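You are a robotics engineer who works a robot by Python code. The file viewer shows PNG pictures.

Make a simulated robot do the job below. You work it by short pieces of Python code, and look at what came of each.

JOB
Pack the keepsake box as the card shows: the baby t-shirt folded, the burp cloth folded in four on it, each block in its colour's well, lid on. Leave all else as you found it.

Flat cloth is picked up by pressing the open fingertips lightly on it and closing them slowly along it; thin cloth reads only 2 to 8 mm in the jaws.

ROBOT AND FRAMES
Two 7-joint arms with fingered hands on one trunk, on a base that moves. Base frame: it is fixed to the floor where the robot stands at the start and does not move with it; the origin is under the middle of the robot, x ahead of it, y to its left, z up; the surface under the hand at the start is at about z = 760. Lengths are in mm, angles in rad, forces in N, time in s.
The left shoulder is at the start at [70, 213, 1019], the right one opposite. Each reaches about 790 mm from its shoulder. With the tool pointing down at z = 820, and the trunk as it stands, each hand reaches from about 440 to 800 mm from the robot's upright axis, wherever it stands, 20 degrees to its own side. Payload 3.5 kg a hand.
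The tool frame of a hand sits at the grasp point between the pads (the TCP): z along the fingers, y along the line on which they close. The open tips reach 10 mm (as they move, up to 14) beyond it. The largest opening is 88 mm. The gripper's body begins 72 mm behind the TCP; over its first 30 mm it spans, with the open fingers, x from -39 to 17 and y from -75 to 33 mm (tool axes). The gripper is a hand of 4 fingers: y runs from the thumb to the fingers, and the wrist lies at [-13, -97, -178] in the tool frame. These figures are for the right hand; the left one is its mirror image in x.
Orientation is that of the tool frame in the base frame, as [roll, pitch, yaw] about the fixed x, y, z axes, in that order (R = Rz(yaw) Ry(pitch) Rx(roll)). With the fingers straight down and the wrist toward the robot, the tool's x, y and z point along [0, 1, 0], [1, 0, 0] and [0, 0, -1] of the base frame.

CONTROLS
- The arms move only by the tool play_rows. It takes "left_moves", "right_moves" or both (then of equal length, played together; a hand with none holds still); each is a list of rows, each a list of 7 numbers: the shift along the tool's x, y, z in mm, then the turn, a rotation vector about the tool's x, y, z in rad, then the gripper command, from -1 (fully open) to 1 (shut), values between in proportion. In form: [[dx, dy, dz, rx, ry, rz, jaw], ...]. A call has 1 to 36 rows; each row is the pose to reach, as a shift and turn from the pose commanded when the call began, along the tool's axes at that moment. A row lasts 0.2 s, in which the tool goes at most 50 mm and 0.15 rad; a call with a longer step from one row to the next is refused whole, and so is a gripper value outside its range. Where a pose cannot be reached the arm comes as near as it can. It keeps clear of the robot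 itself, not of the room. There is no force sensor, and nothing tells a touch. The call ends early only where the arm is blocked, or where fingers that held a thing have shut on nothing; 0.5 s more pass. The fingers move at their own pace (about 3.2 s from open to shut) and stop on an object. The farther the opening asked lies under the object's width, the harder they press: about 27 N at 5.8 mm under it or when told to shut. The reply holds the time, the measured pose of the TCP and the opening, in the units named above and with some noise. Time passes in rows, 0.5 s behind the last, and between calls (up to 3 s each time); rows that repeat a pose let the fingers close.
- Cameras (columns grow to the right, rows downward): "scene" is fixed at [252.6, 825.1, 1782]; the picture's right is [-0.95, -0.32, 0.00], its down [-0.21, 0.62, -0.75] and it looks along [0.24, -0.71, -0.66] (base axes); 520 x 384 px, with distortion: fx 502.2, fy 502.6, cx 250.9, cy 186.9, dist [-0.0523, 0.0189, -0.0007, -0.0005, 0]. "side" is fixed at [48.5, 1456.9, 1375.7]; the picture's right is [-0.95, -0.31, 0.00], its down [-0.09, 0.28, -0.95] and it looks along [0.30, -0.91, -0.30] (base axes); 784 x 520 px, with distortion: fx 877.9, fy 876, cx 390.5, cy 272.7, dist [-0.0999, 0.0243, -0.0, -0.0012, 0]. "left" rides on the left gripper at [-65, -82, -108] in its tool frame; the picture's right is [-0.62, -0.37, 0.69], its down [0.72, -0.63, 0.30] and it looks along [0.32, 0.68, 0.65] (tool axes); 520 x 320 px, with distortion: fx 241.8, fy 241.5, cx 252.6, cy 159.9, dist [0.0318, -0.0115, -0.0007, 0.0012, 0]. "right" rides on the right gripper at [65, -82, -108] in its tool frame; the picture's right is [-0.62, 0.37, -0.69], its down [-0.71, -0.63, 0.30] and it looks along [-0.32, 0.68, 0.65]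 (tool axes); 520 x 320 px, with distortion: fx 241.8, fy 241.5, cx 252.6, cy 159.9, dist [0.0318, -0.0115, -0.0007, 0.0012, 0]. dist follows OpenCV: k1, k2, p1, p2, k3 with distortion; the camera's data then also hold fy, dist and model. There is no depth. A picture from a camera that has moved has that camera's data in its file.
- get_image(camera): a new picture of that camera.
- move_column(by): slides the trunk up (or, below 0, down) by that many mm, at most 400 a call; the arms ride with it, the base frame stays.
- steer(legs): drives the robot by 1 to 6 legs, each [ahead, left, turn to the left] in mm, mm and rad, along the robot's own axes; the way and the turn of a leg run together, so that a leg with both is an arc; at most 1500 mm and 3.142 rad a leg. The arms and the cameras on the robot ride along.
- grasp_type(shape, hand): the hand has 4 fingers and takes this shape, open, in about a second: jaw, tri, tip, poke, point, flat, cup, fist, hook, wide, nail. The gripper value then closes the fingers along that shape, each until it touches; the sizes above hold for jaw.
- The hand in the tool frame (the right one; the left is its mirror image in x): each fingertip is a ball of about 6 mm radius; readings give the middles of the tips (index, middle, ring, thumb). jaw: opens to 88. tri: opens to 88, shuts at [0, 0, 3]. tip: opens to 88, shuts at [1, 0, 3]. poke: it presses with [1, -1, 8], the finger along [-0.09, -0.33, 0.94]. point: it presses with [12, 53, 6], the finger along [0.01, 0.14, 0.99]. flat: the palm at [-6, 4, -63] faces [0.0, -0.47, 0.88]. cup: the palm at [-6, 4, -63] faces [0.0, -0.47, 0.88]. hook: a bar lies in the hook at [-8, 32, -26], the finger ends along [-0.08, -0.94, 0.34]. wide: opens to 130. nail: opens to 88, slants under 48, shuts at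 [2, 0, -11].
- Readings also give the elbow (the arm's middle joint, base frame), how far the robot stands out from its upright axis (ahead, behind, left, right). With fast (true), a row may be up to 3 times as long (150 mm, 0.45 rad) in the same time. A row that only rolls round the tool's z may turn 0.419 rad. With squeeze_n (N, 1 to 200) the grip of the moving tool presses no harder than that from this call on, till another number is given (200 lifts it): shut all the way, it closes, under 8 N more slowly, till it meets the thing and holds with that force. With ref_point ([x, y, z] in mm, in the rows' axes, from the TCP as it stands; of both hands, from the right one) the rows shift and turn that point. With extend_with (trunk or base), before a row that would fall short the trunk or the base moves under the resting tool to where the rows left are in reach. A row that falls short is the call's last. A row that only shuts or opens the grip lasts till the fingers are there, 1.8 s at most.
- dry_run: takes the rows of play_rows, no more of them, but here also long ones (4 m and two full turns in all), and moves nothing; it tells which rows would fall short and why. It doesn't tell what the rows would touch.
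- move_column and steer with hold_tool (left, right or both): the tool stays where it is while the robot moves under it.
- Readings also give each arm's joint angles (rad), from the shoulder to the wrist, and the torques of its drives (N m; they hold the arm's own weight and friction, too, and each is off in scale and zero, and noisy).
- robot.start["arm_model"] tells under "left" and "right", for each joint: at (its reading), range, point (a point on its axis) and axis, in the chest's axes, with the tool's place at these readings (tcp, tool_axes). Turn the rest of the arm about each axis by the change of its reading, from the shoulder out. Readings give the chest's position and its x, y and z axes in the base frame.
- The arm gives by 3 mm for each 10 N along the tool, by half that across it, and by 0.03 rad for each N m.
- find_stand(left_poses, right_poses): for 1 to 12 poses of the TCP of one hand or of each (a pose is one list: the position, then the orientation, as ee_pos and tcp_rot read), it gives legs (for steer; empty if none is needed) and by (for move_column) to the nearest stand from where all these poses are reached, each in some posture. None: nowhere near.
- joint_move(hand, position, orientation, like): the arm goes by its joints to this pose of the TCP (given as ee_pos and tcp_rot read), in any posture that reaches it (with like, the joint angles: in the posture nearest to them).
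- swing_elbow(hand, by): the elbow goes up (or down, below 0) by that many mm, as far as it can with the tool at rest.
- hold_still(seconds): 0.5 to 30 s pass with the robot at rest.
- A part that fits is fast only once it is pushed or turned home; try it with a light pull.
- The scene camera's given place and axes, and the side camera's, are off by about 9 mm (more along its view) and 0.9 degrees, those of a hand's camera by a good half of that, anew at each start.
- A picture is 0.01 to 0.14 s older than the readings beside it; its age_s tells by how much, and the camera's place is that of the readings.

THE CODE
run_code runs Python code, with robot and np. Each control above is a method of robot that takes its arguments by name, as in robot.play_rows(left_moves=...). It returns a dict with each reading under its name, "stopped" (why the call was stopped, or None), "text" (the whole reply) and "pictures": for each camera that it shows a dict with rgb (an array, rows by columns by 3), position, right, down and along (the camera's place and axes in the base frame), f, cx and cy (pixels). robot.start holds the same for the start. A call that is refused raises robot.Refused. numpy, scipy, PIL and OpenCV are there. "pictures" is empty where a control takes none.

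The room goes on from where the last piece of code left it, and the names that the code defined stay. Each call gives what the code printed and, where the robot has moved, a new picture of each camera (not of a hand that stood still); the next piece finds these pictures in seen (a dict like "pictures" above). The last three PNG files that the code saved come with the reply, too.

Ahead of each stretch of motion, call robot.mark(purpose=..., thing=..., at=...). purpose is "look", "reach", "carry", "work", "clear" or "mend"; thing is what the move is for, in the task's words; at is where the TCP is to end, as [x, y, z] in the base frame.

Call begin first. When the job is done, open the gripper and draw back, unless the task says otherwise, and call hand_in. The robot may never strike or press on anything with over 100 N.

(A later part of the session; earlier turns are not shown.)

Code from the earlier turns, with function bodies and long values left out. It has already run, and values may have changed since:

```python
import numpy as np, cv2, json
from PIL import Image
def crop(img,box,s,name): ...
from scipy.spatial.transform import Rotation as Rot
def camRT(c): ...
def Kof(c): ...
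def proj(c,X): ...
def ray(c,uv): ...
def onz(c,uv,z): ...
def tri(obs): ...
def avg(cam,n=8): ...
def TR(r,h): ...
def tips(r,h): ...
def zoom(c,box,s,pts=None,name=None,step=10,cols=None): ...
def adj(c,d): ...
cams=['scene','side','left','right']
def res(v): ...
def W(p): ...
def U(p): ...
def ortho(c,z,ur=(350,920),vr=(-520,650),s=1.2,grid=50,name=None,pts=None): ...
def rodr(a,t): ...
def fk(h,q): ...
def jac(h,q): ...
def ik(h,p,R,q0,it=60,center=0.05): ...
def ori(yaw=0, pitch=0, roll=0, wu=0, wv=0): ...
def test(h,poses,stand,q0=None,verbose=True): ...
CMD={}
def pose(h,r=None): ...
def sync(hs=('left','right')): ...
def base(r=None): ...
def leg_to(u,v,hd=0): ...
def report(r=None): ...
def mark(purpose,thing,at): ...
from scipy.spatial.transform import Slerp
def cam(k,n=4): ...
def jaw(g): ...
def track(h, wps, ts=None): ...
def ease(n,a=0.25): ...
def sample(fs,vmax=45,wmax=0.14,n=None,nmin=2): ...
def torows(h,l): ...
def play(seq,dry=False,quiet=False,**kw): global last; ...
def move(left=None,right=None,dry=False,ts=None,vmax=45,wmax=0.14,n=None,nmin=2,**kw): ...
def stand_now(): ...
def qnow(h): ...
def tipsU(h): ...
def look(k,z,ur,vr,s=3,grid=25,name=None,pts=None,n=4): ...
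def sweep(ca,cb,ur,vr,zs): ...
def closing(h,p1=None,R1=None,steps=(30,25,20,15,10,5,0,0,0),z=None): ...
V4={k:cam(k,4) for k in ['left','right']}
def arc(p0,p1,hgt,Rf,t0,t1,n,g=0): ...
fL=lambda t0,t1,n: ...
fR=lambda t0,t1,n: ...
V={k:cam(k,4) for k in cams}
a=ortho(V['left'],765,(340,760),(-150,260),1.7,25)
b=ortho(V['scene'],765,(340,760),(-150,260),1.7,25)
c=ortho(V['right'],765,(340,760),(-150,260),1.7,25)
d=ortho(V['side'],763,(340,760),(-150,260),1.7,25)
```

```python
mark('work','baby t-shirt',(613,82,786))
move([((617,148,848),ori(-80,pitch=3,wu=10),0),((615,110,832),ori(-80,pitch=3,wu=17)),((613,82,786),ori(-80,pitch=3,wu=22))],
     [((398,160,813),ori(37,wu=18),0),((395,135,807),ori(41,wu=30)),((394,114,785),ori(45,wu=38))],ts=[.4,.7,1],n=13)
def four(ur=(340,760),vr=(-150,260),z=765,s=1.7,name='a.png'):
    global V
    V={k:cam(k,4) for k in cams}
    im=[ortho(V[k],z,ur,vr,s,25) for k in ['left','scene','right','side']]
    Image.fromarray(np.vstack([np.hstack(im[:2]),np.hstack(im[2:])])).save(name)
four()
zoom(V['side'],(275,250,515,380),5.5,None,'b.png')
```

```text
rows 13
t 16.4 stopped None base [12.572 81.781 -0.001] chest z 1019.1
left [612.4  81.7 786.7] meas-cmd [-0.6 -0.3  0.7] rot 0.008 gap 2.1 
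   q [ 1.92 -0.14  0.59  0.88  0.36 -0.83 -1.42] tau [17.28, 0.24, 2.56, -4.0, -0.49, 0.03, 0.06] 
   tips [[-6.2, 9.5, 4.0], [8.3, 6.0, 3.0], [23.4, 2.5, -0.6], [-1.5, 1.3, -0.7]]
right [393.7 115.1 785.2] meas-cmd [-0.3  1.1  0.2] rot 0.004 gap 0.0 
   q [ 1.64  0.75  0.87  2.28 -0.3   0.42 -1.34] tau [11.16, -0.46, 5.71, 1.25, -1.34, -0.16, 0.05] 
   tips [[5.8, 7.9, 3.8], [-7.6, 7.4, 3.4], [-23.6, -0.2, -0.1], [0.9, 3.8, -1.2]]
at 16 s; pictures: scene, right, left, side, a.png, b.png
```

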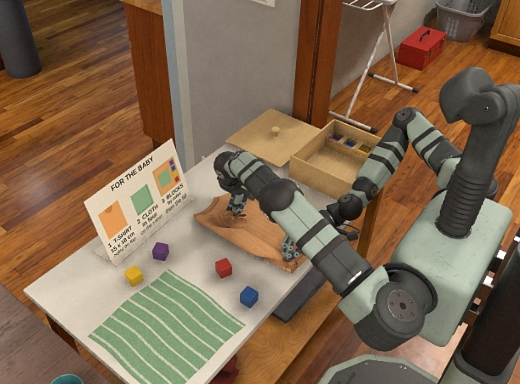

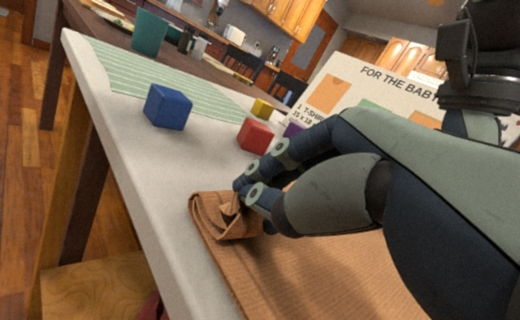

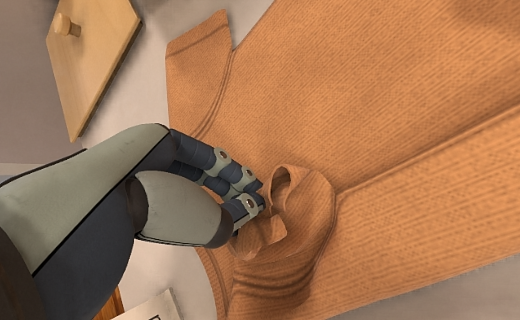

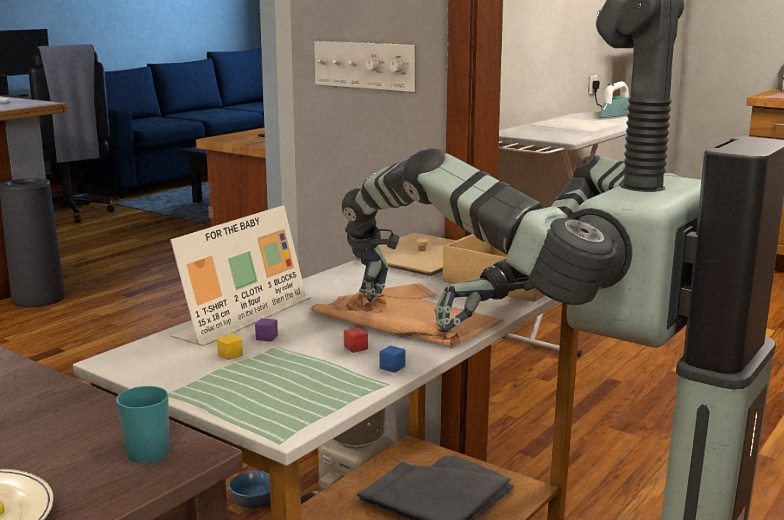

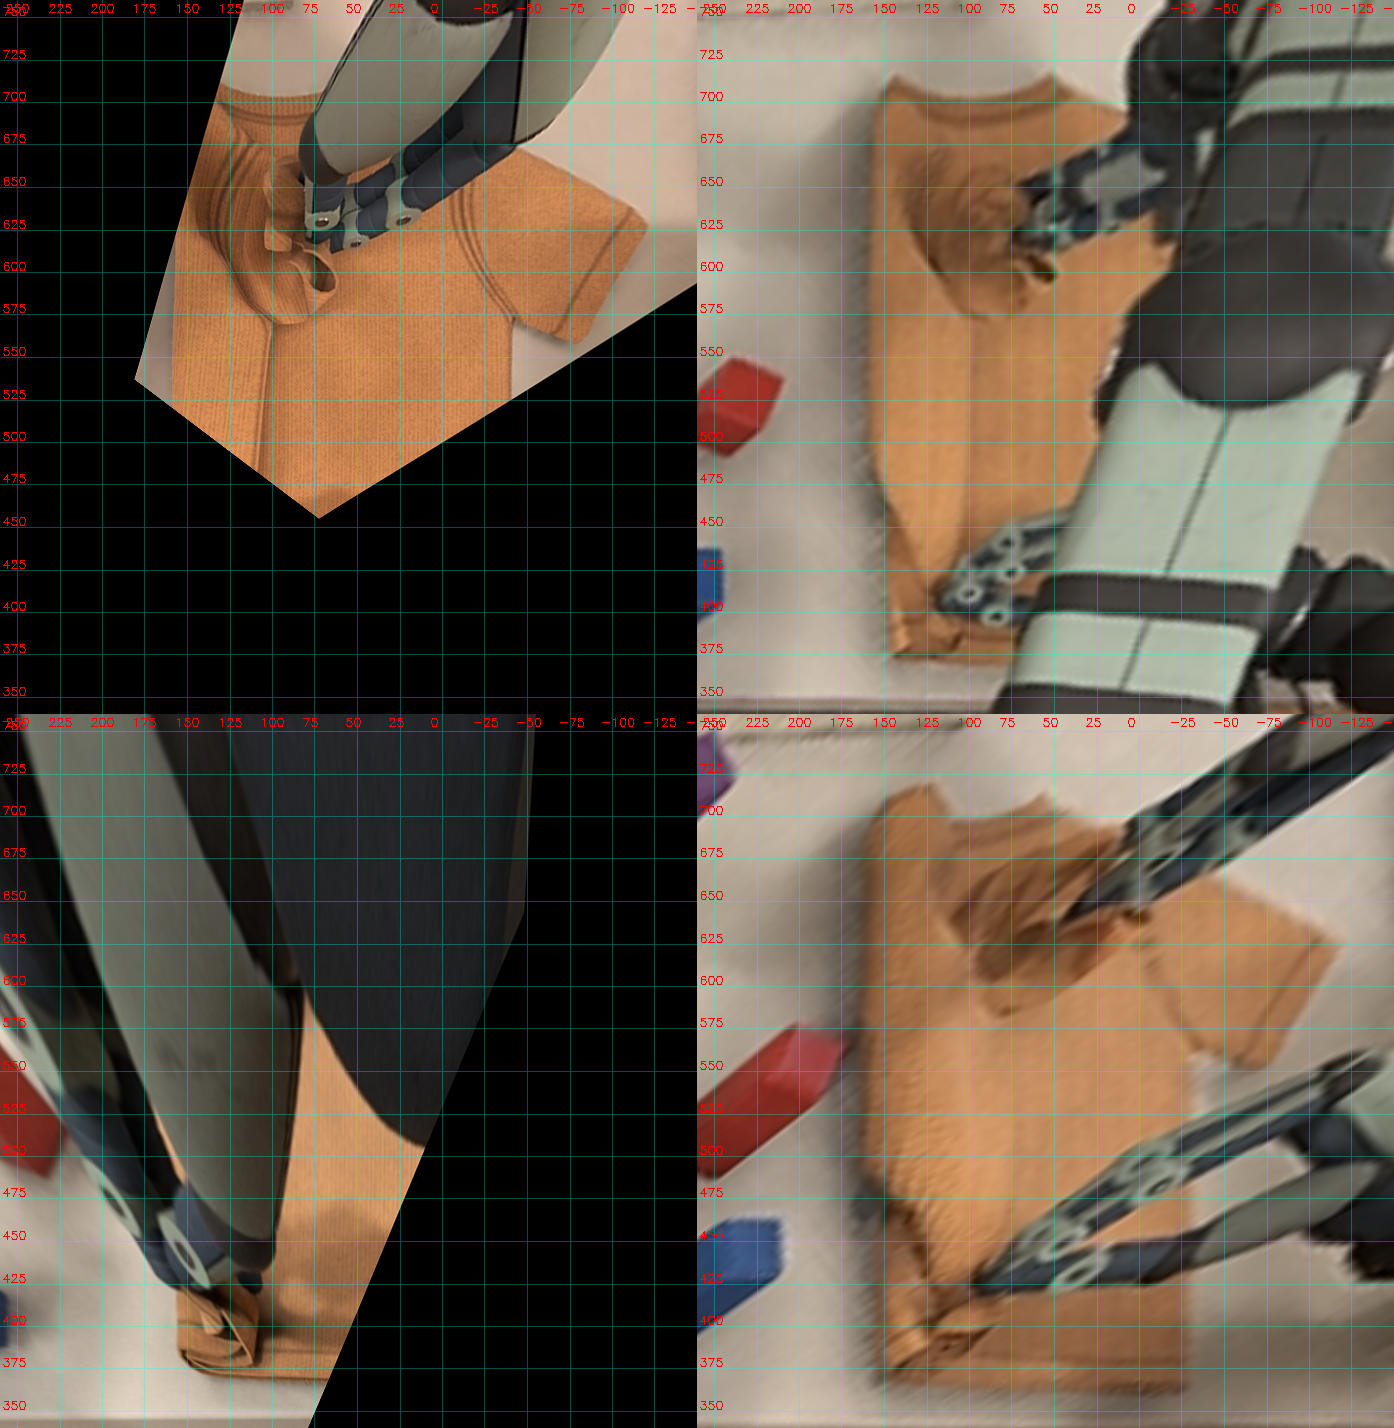

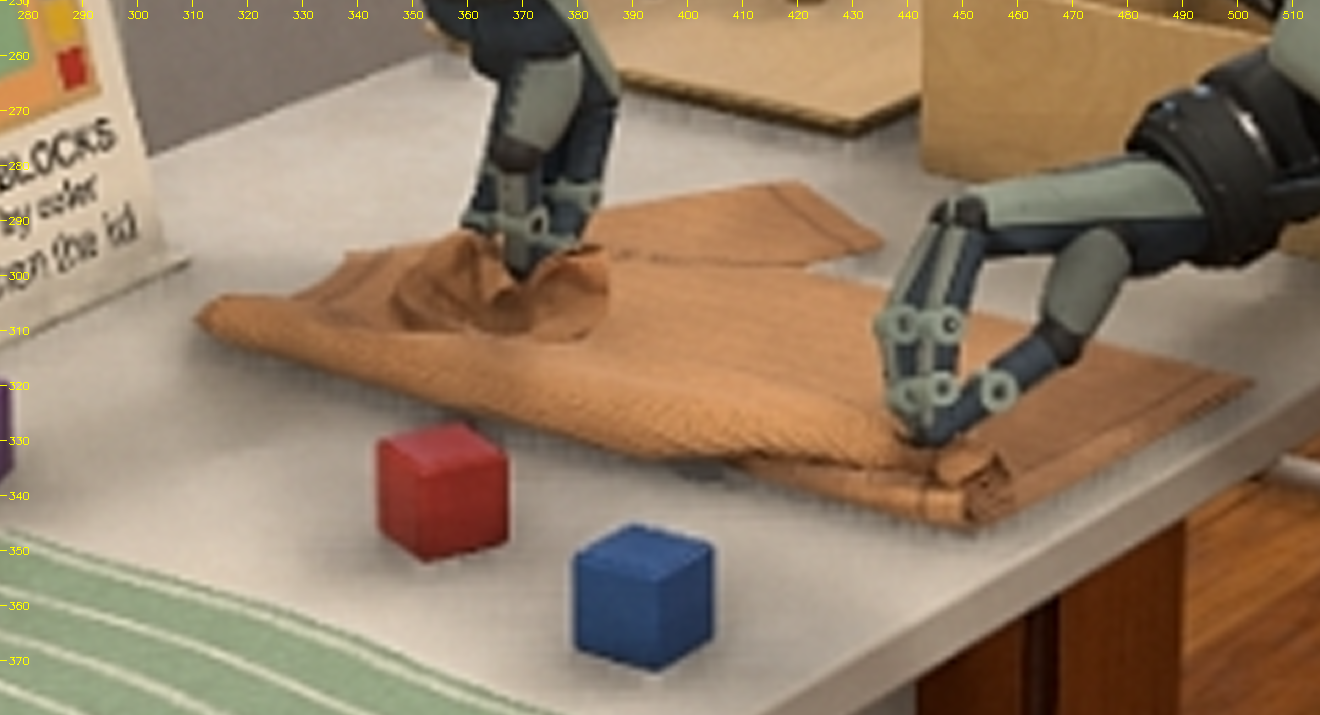

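```python
mark('work','baby t-shirt',(613,52,781))
move([((613,52,781),ori(-78,pitch=3,wu=24),0)],[((392,90,782),ori(45,wu=38),0)],n=5)
four()
zoom(V['side'],(275,250,515,380),5.5,None,'b.png')
Image.fromarray(np.hstack([zoom(V['left'],(190,120,380,320),3.6),zoom(V['right'],(150,120,340,320),3.6)])).save('c.png')
```

```text
rows 5
t 18.4 stopped None base [12.572 81.781 -0.001] chest z 1019.1
left [612.7  53.2 782.1] meas-cmd [-0.3  1.2  1.1] rot 0.006 gap 2.1 
   q [ 1.88 -0.26  0.56  0.76  0.39 -0.86 -1.37] tau [16.93, 1.18, 2.28, -4.15, -0.49, 0.17, -0.02] 
   tips [[-6.2, 9.5, 4.0], [8.3, 6.0, 3.0], [23.4, 2.5, -0.6], [-1.5, 1.3, -0.7]]
right [391.9  90.8 782.1] meas-cmd [-0.1  0.8  0.1] rot 0.003 gap 0.0 
   q [ 1.65  0.83  0.83  2.3  -0.3   0.35 -1.39] tau [11.24, -0.55, 5.62, 1.78, -1.32, -0.22, 0.02] 
   tips [[5.8, 7.9, 3.8], [-7.6, 7.4, 3.4], [-23.6, -0.2, -0.1], [0.9, 3.8, -1.2]]
at 18 s; pictures: scene, right, left, side, a.png, b.png, c.png
```

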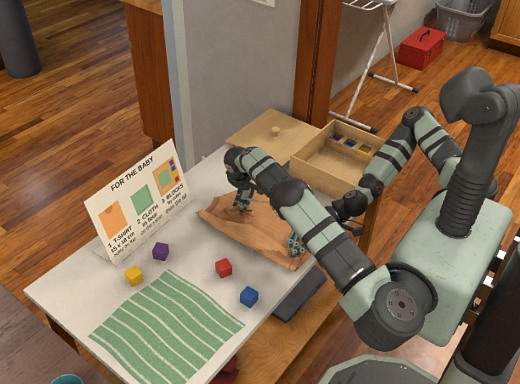

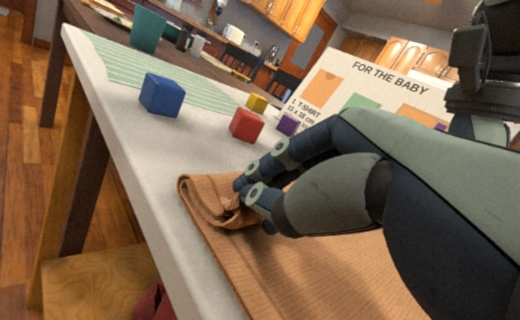

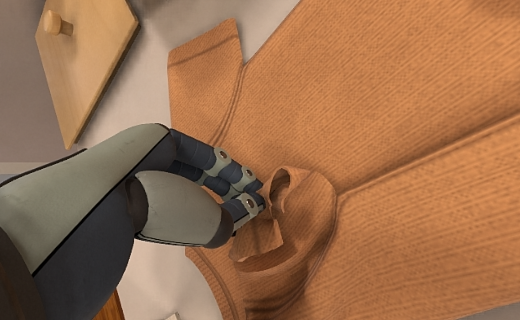

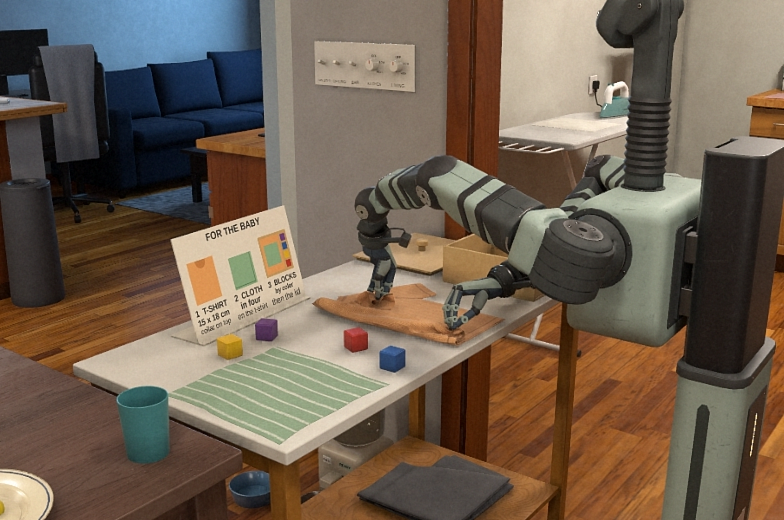

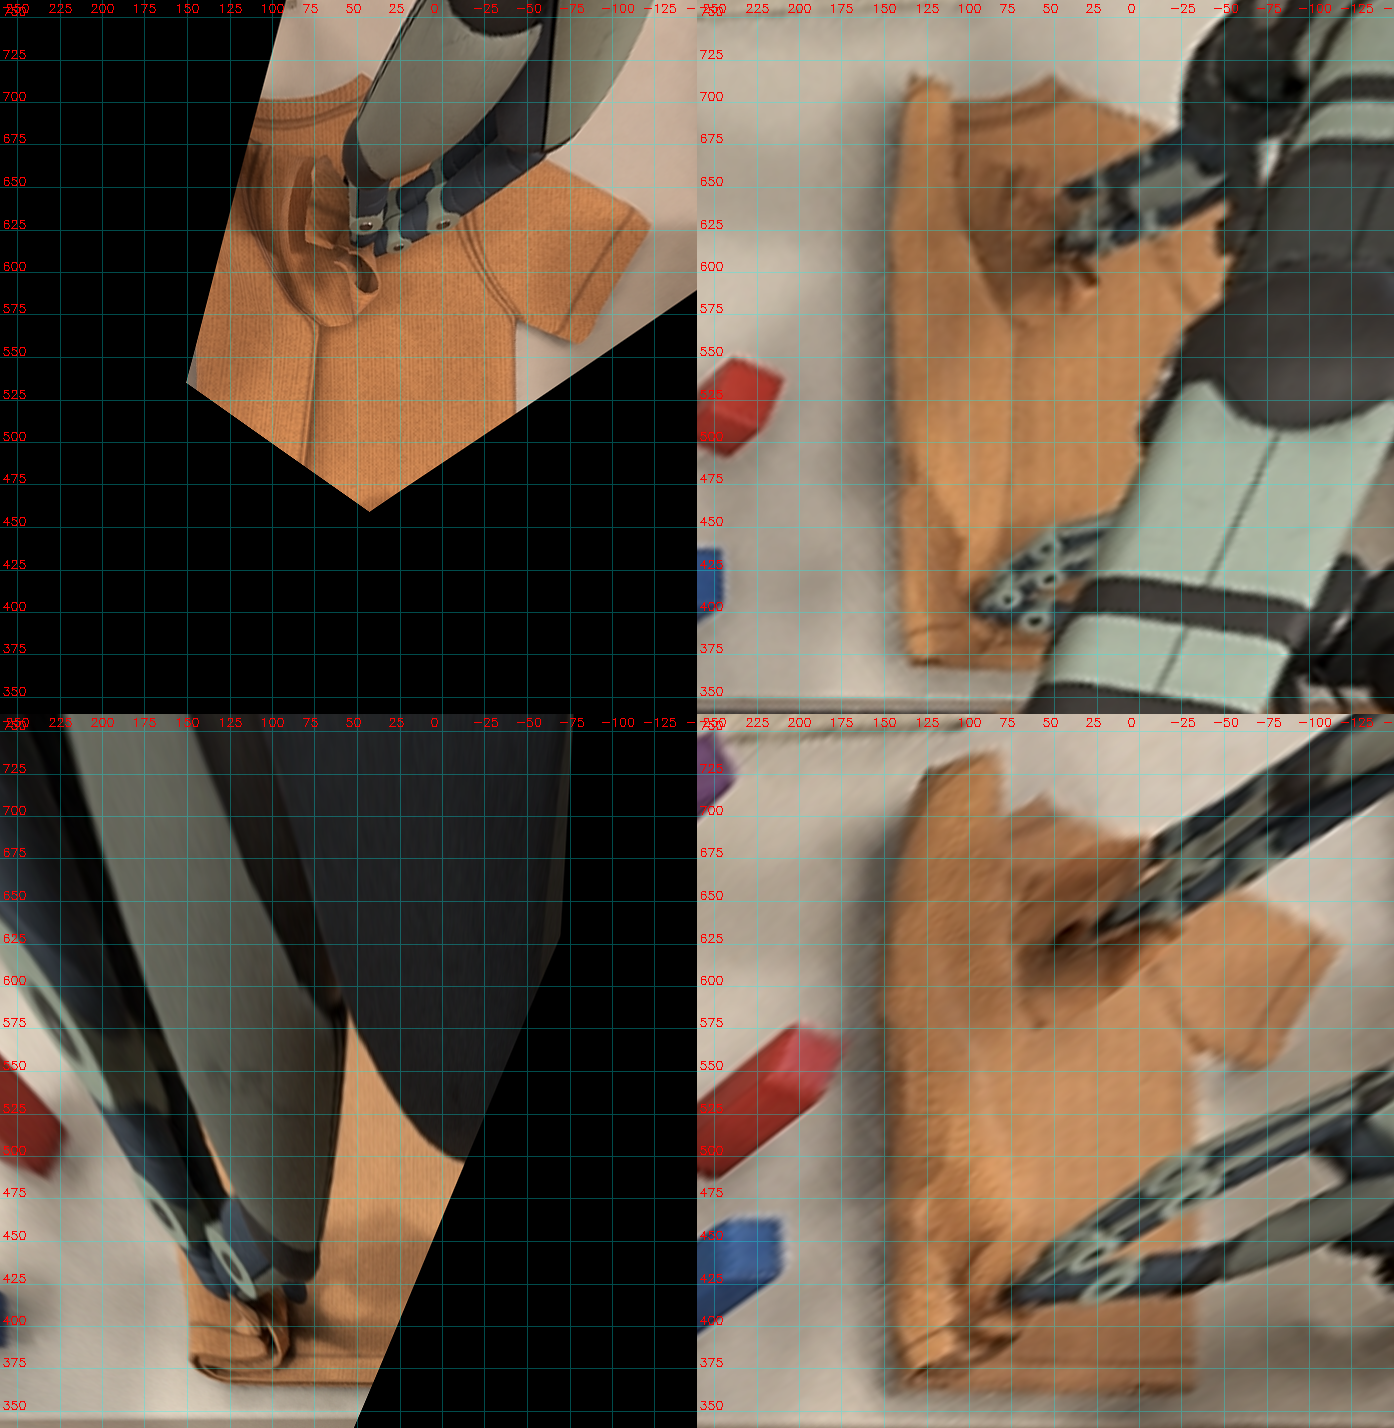

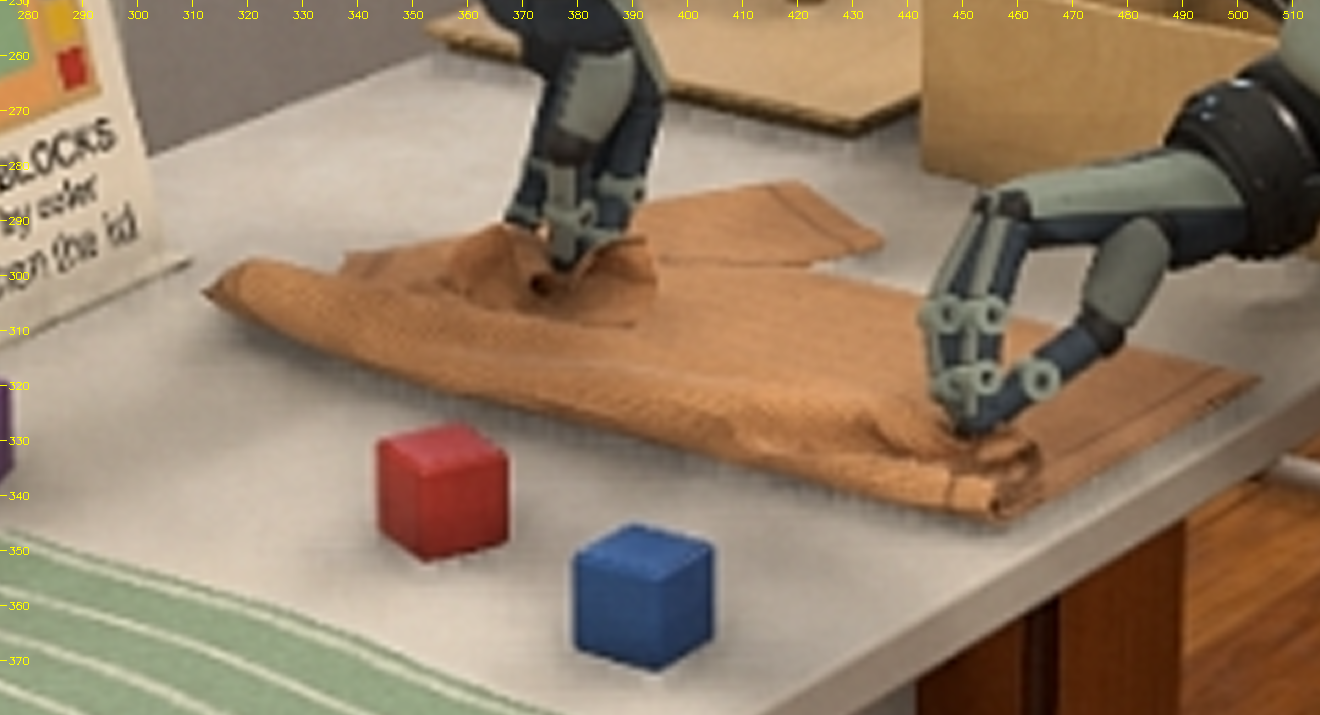

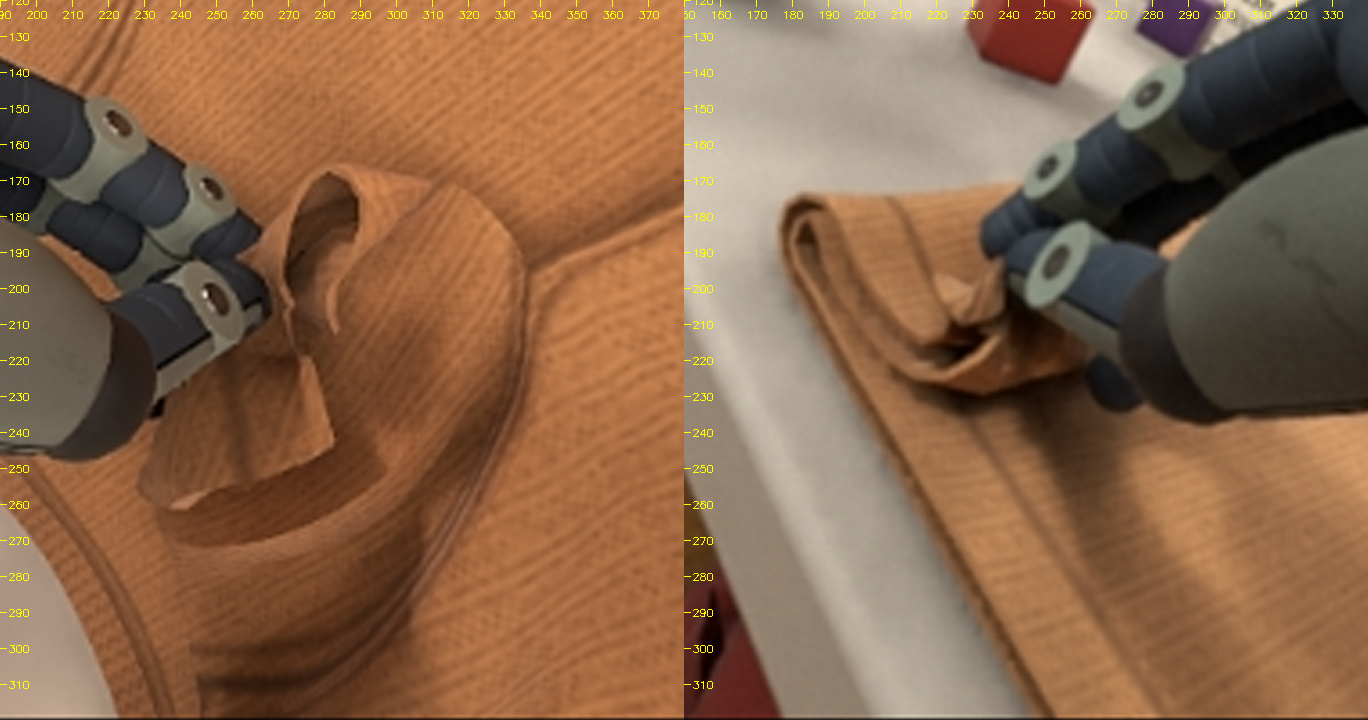

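```python
mark('mend','baby t-shirt',(613,92,783))
move([((614,80,803),ori(-80,pitch=3,wu=22),0),((614,93,785),ori(-80,pitch=3,wu=24))],[((393,116,796),ori(45,wu=36),0),((393,127,785),ori(45,wu=38))],ts=[.6,1],n=7)
four()
zoom(V['side'],(275,250,515,380),5.5,None,'b.png')
```

```text
rows 7
t 20.3 stopped None base [12.572 81.781 -0.001] chest z 1019.1
left [613.   94.5 785.8] meas-cmd [-1.   1.5  0.8] rot 0.003 gap 2.1 
   q [ 1.93 -0.15  0.55  0.88  0.35 -0.85 -1.42] tau [16.63, 1.01, 2.16, -4.45, -0.59, 0.08, -0.06] 
   tips [[-6.2, 9.5, 4.0], [8.3, 6.0, 3.0], [23.4, 2.5, -0.6], [-1.5, 1.3, -0.7]]
right [392.7 127.6 785. ] meas-cmd [-0.3  0.6 -0. ] rot 0.006 gap 0.0 
   q [ 1.64  0.69  0.88  2.27 -0.3   0.46 -1.32] tau [11.57, -0.54, 5.64, 1.3, -1.33, -0.17, 0.02] 
   tips [[5.8, 7.9, 3.8], [-7.6, 7.4, 3.4], [-23.6, -0.2, -0.1], [0.9, 3.8, -1.2]]
at 20 s; pictures: scene, right, left, side, a.png, b.png
```

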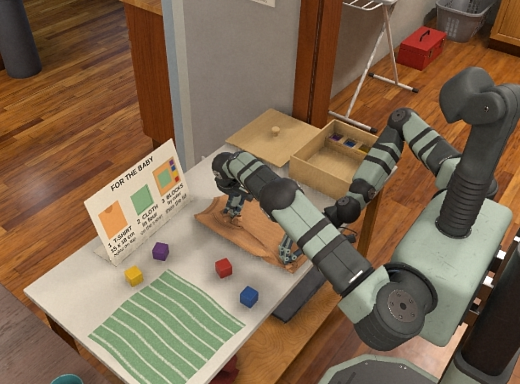

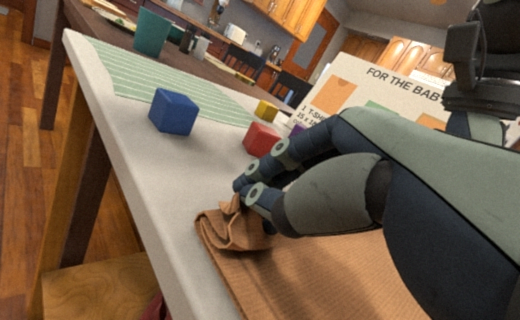

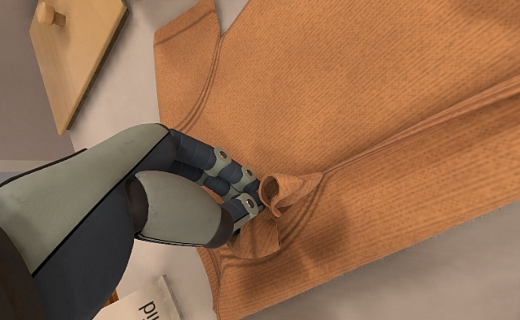

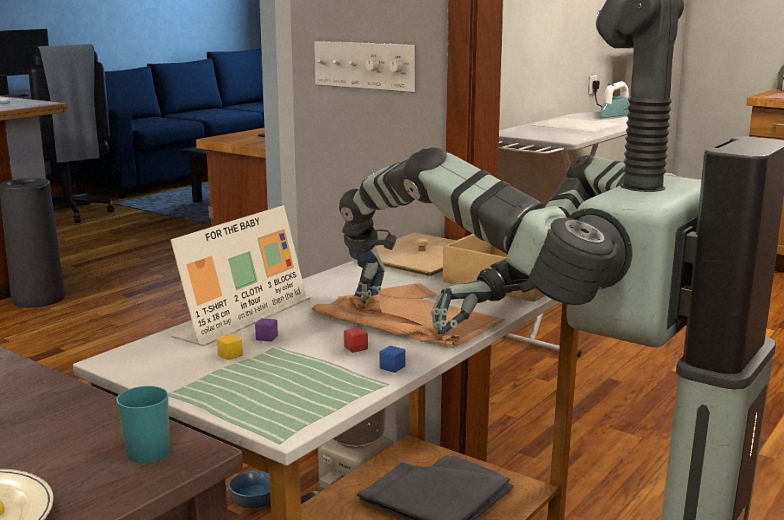

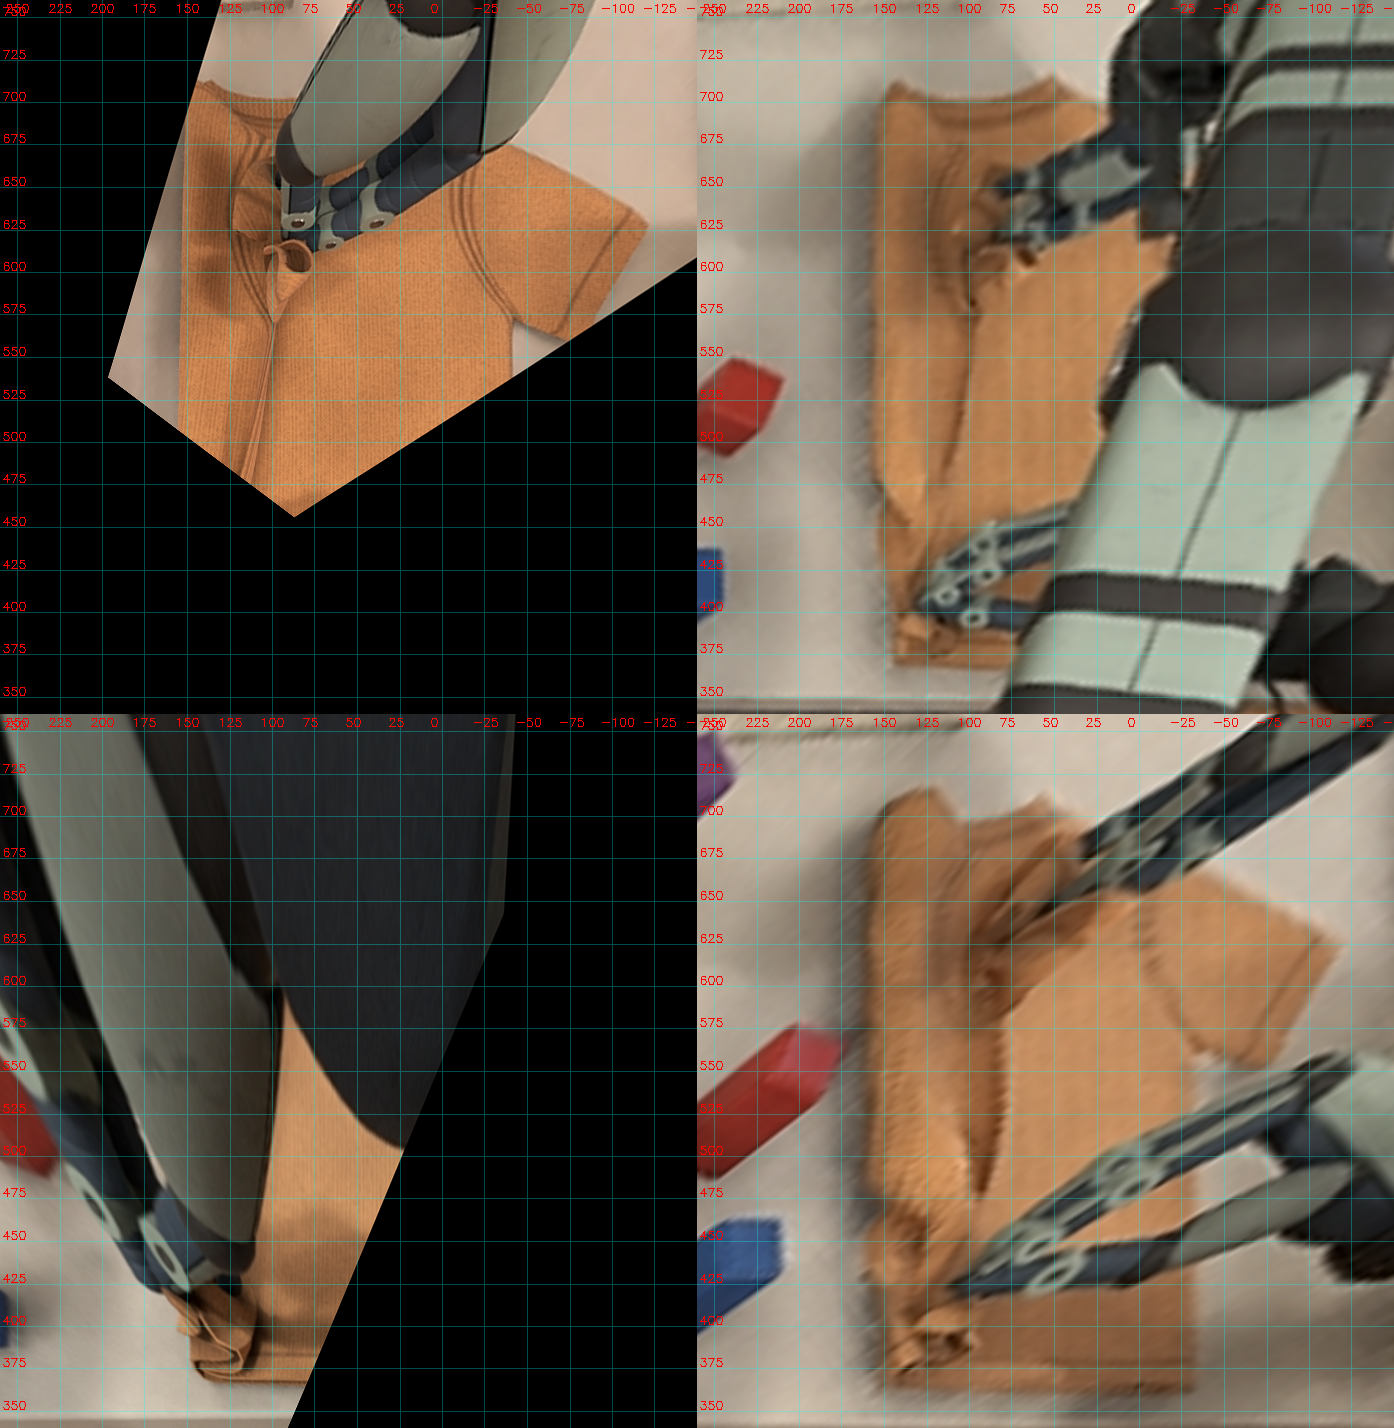

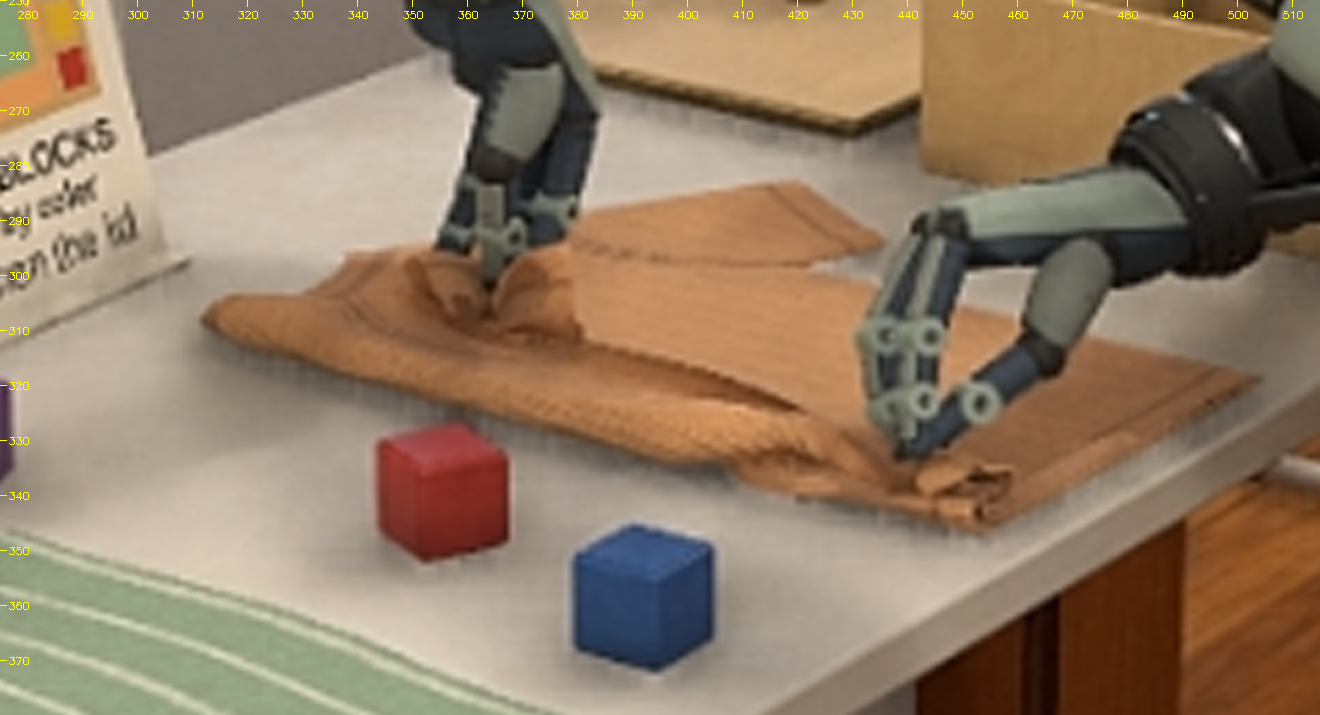

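```python
def lin(h,p1,R1,gs):
    p0,R0=CMD[h]; R1=R0 if R1 is None else R1; sl=Slerp([0,1],Rot.from_matrix([R0,R1])); n=len(gs)
    return [(p0+(np.array(p1,float)-p0)*(i+1)/n,sl((i+1)/n).as_matrix(),g) for i,g in enumerate(gs)]
mark('clear','baby t-shirt',(614,70,790))
gs=[13,13,18,24,24,24]
play({'left':lin('left',(614,68,788),None,gs),'right':lin('right',(393,108,792),None,gs)})
four()
zoom(V['side'],(275,250,515,380),5.5,None,'b.png')
```

```text
rows 6
t 21.8 stopped None base [12.572 81.781 -0.001] chest z 1019.1
left [613.1  68.6 788.4] meas-cmd [-0.9  0.6  0.4] rot 0.002 gap 24.6 
   q [ 1.9  -0.22  0.54  0.79  0.36 -0.89 -1.38] tau [16.53, 0.54, 2.06, -4.28, -0.43, 0.09, -0.01] 
   tips [[-5.4, 16.4, 2.9], [9.3, 18.1, 2.8], [22.9, 18.9, -0.6], [0.0, -18.0, 1.6]]
right [392.4 108.7 792.2] meas-cmd [-0.6  0.7  0.2] rot 0.005 gap 23.7 
   q [ 1.68  0.77  0.85  2.31 -0.28  0.42 -1.32] tau [11.24, -0.44, 5.32, 1.59, -1.48, -0.08, 0.01] 
   tips [[4.6, 17.9, 3.3], [-9.0, 18.9, 2.9], [-23.4, 18.2, 0.3], [0.5, -19.1, 1.8]]
at 22 s; pictures: scene, right, left, side, a.png, b.png
```

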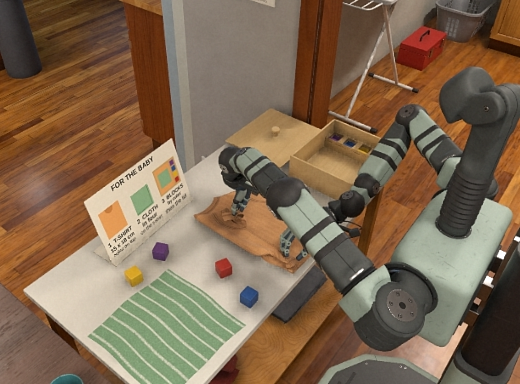

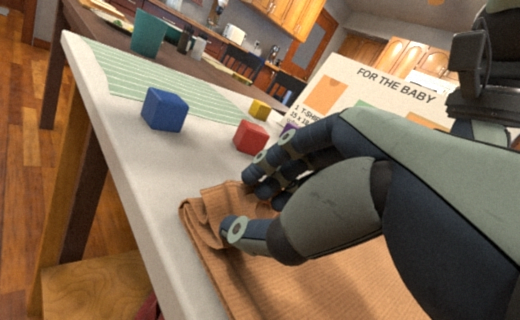

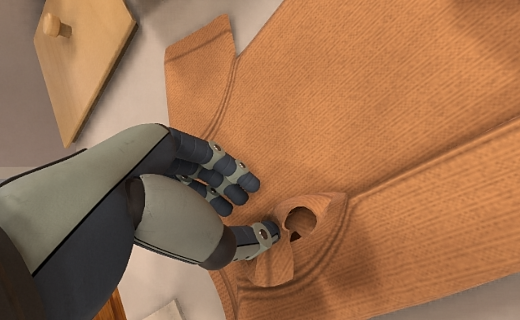

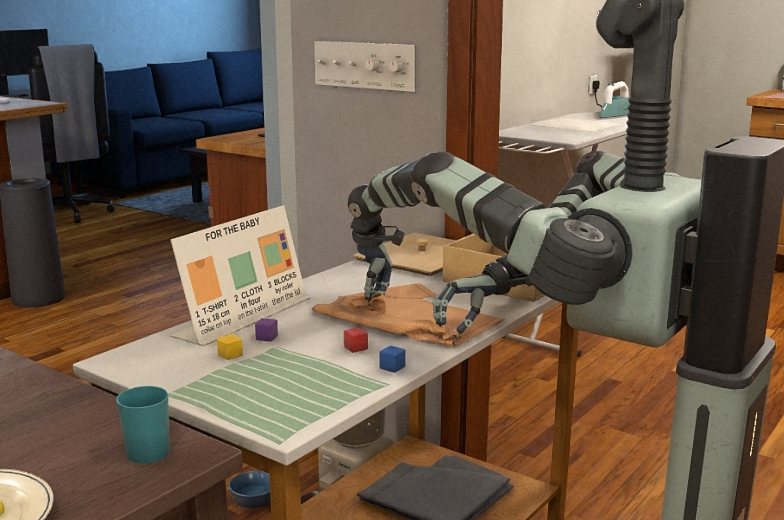

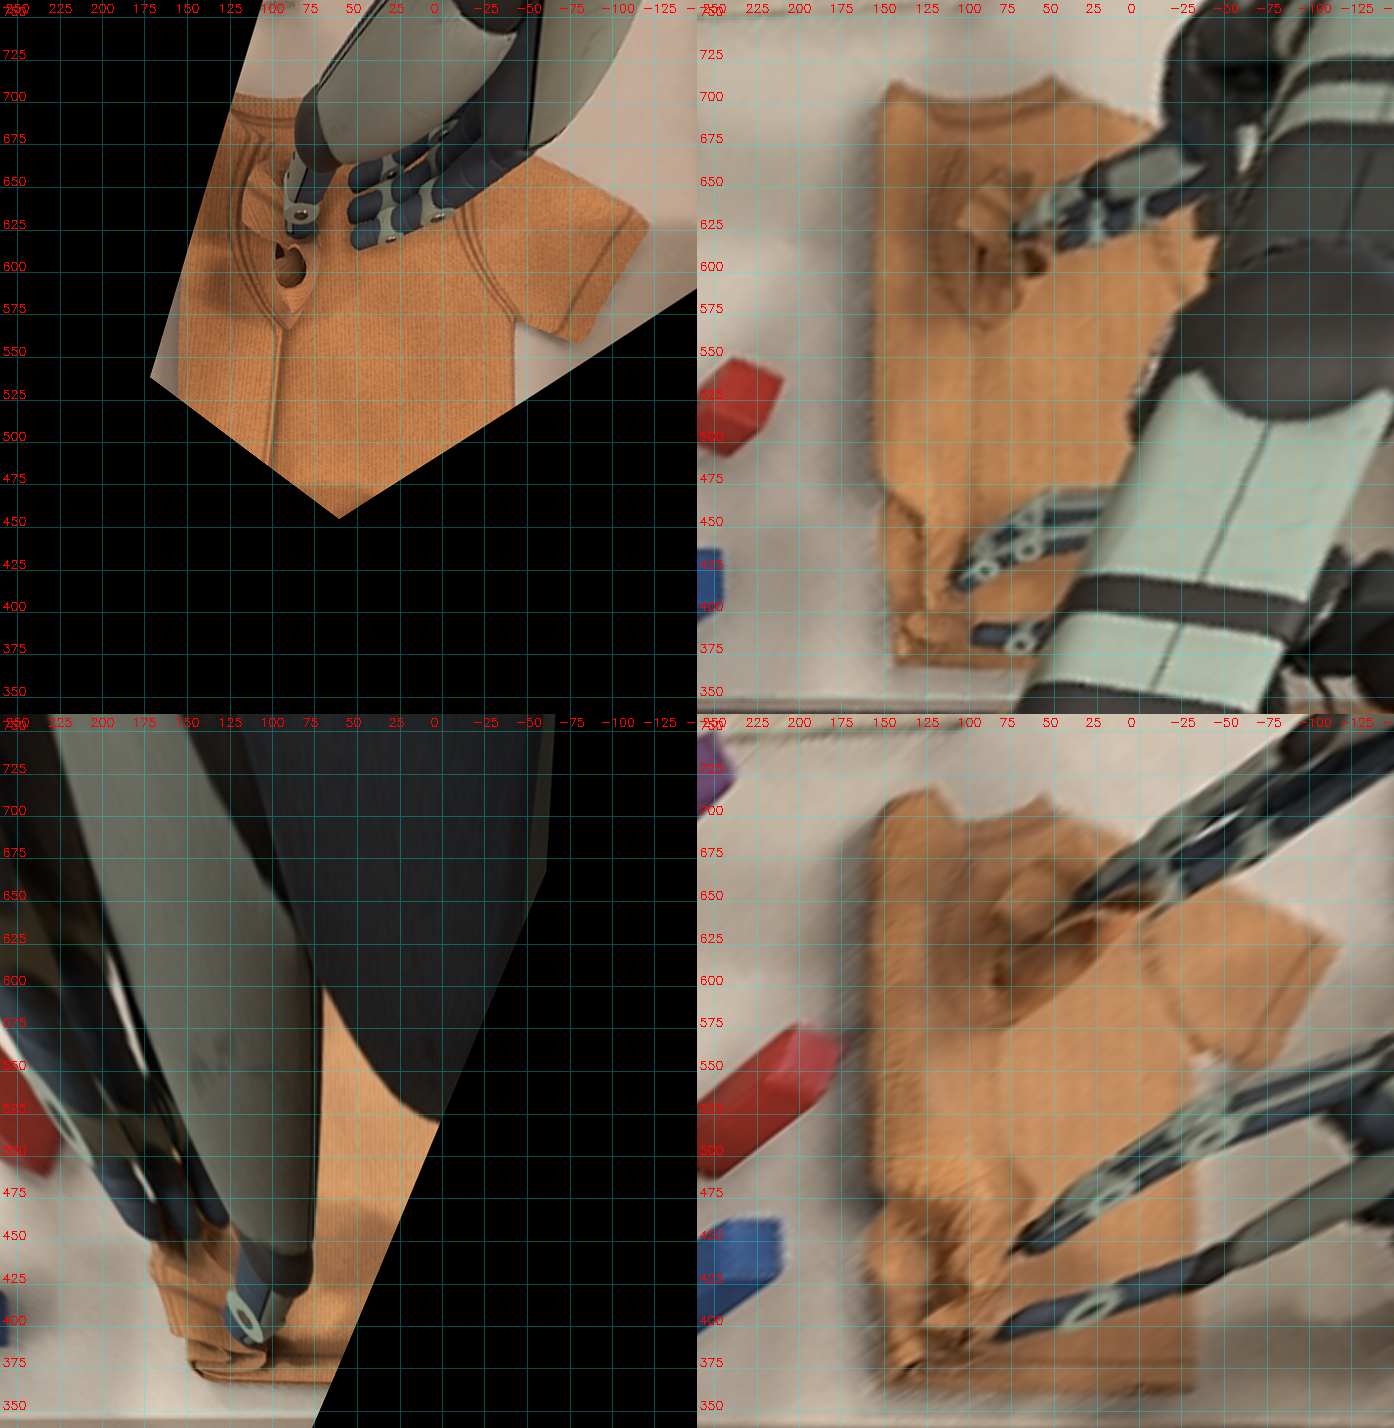

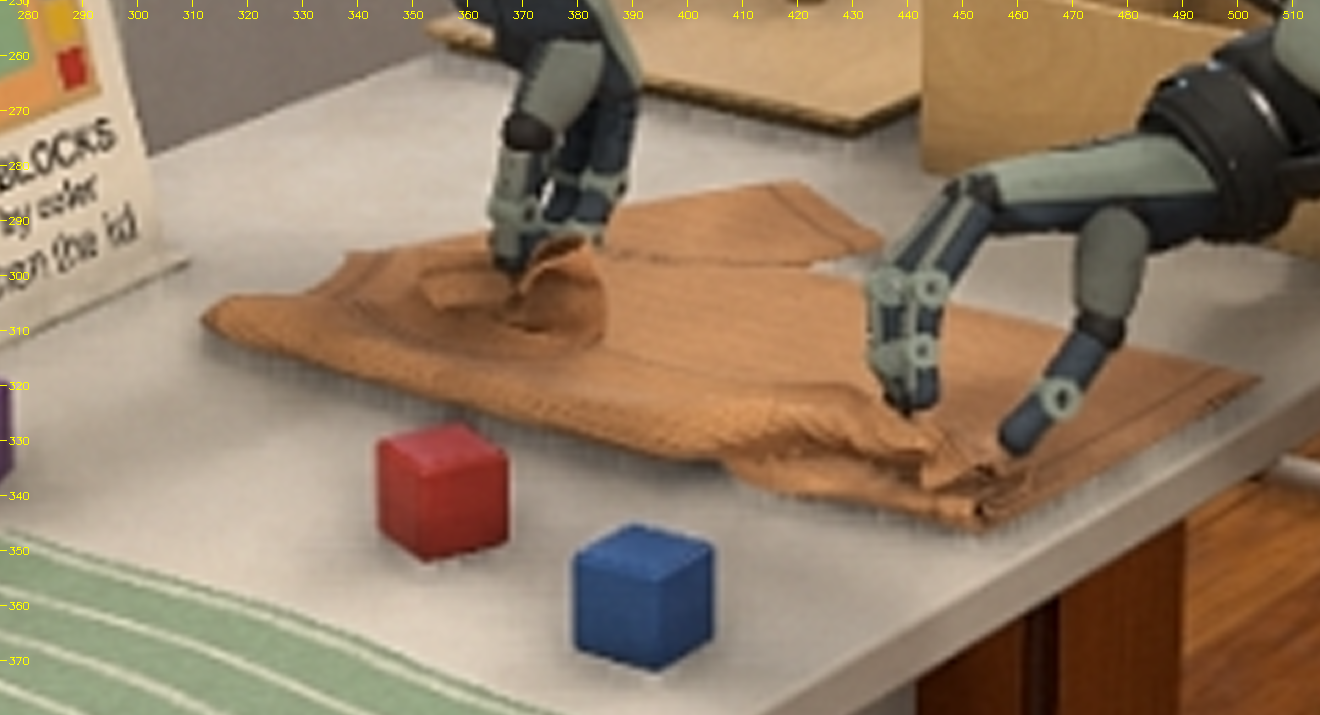

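```python
mark('work','baby t-shirt',(612,12,783))
move([((613,50,784),ori(-75,pitch=3,wu=10),24),((612,8,782),ori(-66,pitch=3,wu=2),24)],
     [((400,70,830),ori(48,wu=25),28),((460,-70,880),ori(58,wu=5),28)],ts=[.4,1],n=8)
four()
zoom(V['side'],(275,250,515,380),5.5,None,'b.png')
```

```text
rows 8
t 24.1 stopped None base [12.572 81.781 -0.001] chest z 1018.5
left [610.5   9.  783. ] meas-cmd [-1.5  1.   1. ] rot 0.002 gap 24.8 
   q [ 1.84  0.    0.88  1.06  0.31 -0.45 -1.25] tau [17.15, 0.51, 4.55, -2.79, -0.99, 0.1, 0.0] 
   tips [[-5.4, 16.4, 2.9], [9.3, 18.1, 2.8], [22.9, 18.9, -0.6], [0.0, -18.0, 1.6]]
right [459.2 -68.9 880.7] meas-cmd [-0.8  1.1  0.7] rot 0.005 gap 28.1 
   q [ 2.44  0.94  0.74  2.1   0.51 -0.32 -1.29] tau [11.23, -4.82, 6.24, -2.17, -0.85, 0.17, 0.07] 
   tips [[5.7, 20.0, 2.8], [-10.2, 19.7, 2.8], [-22.5, 19.8, 0.3], [-0.2, -19.7, 2.3]]
at 24 s; pictures: scene, right, left, side, a.png, b.png
```

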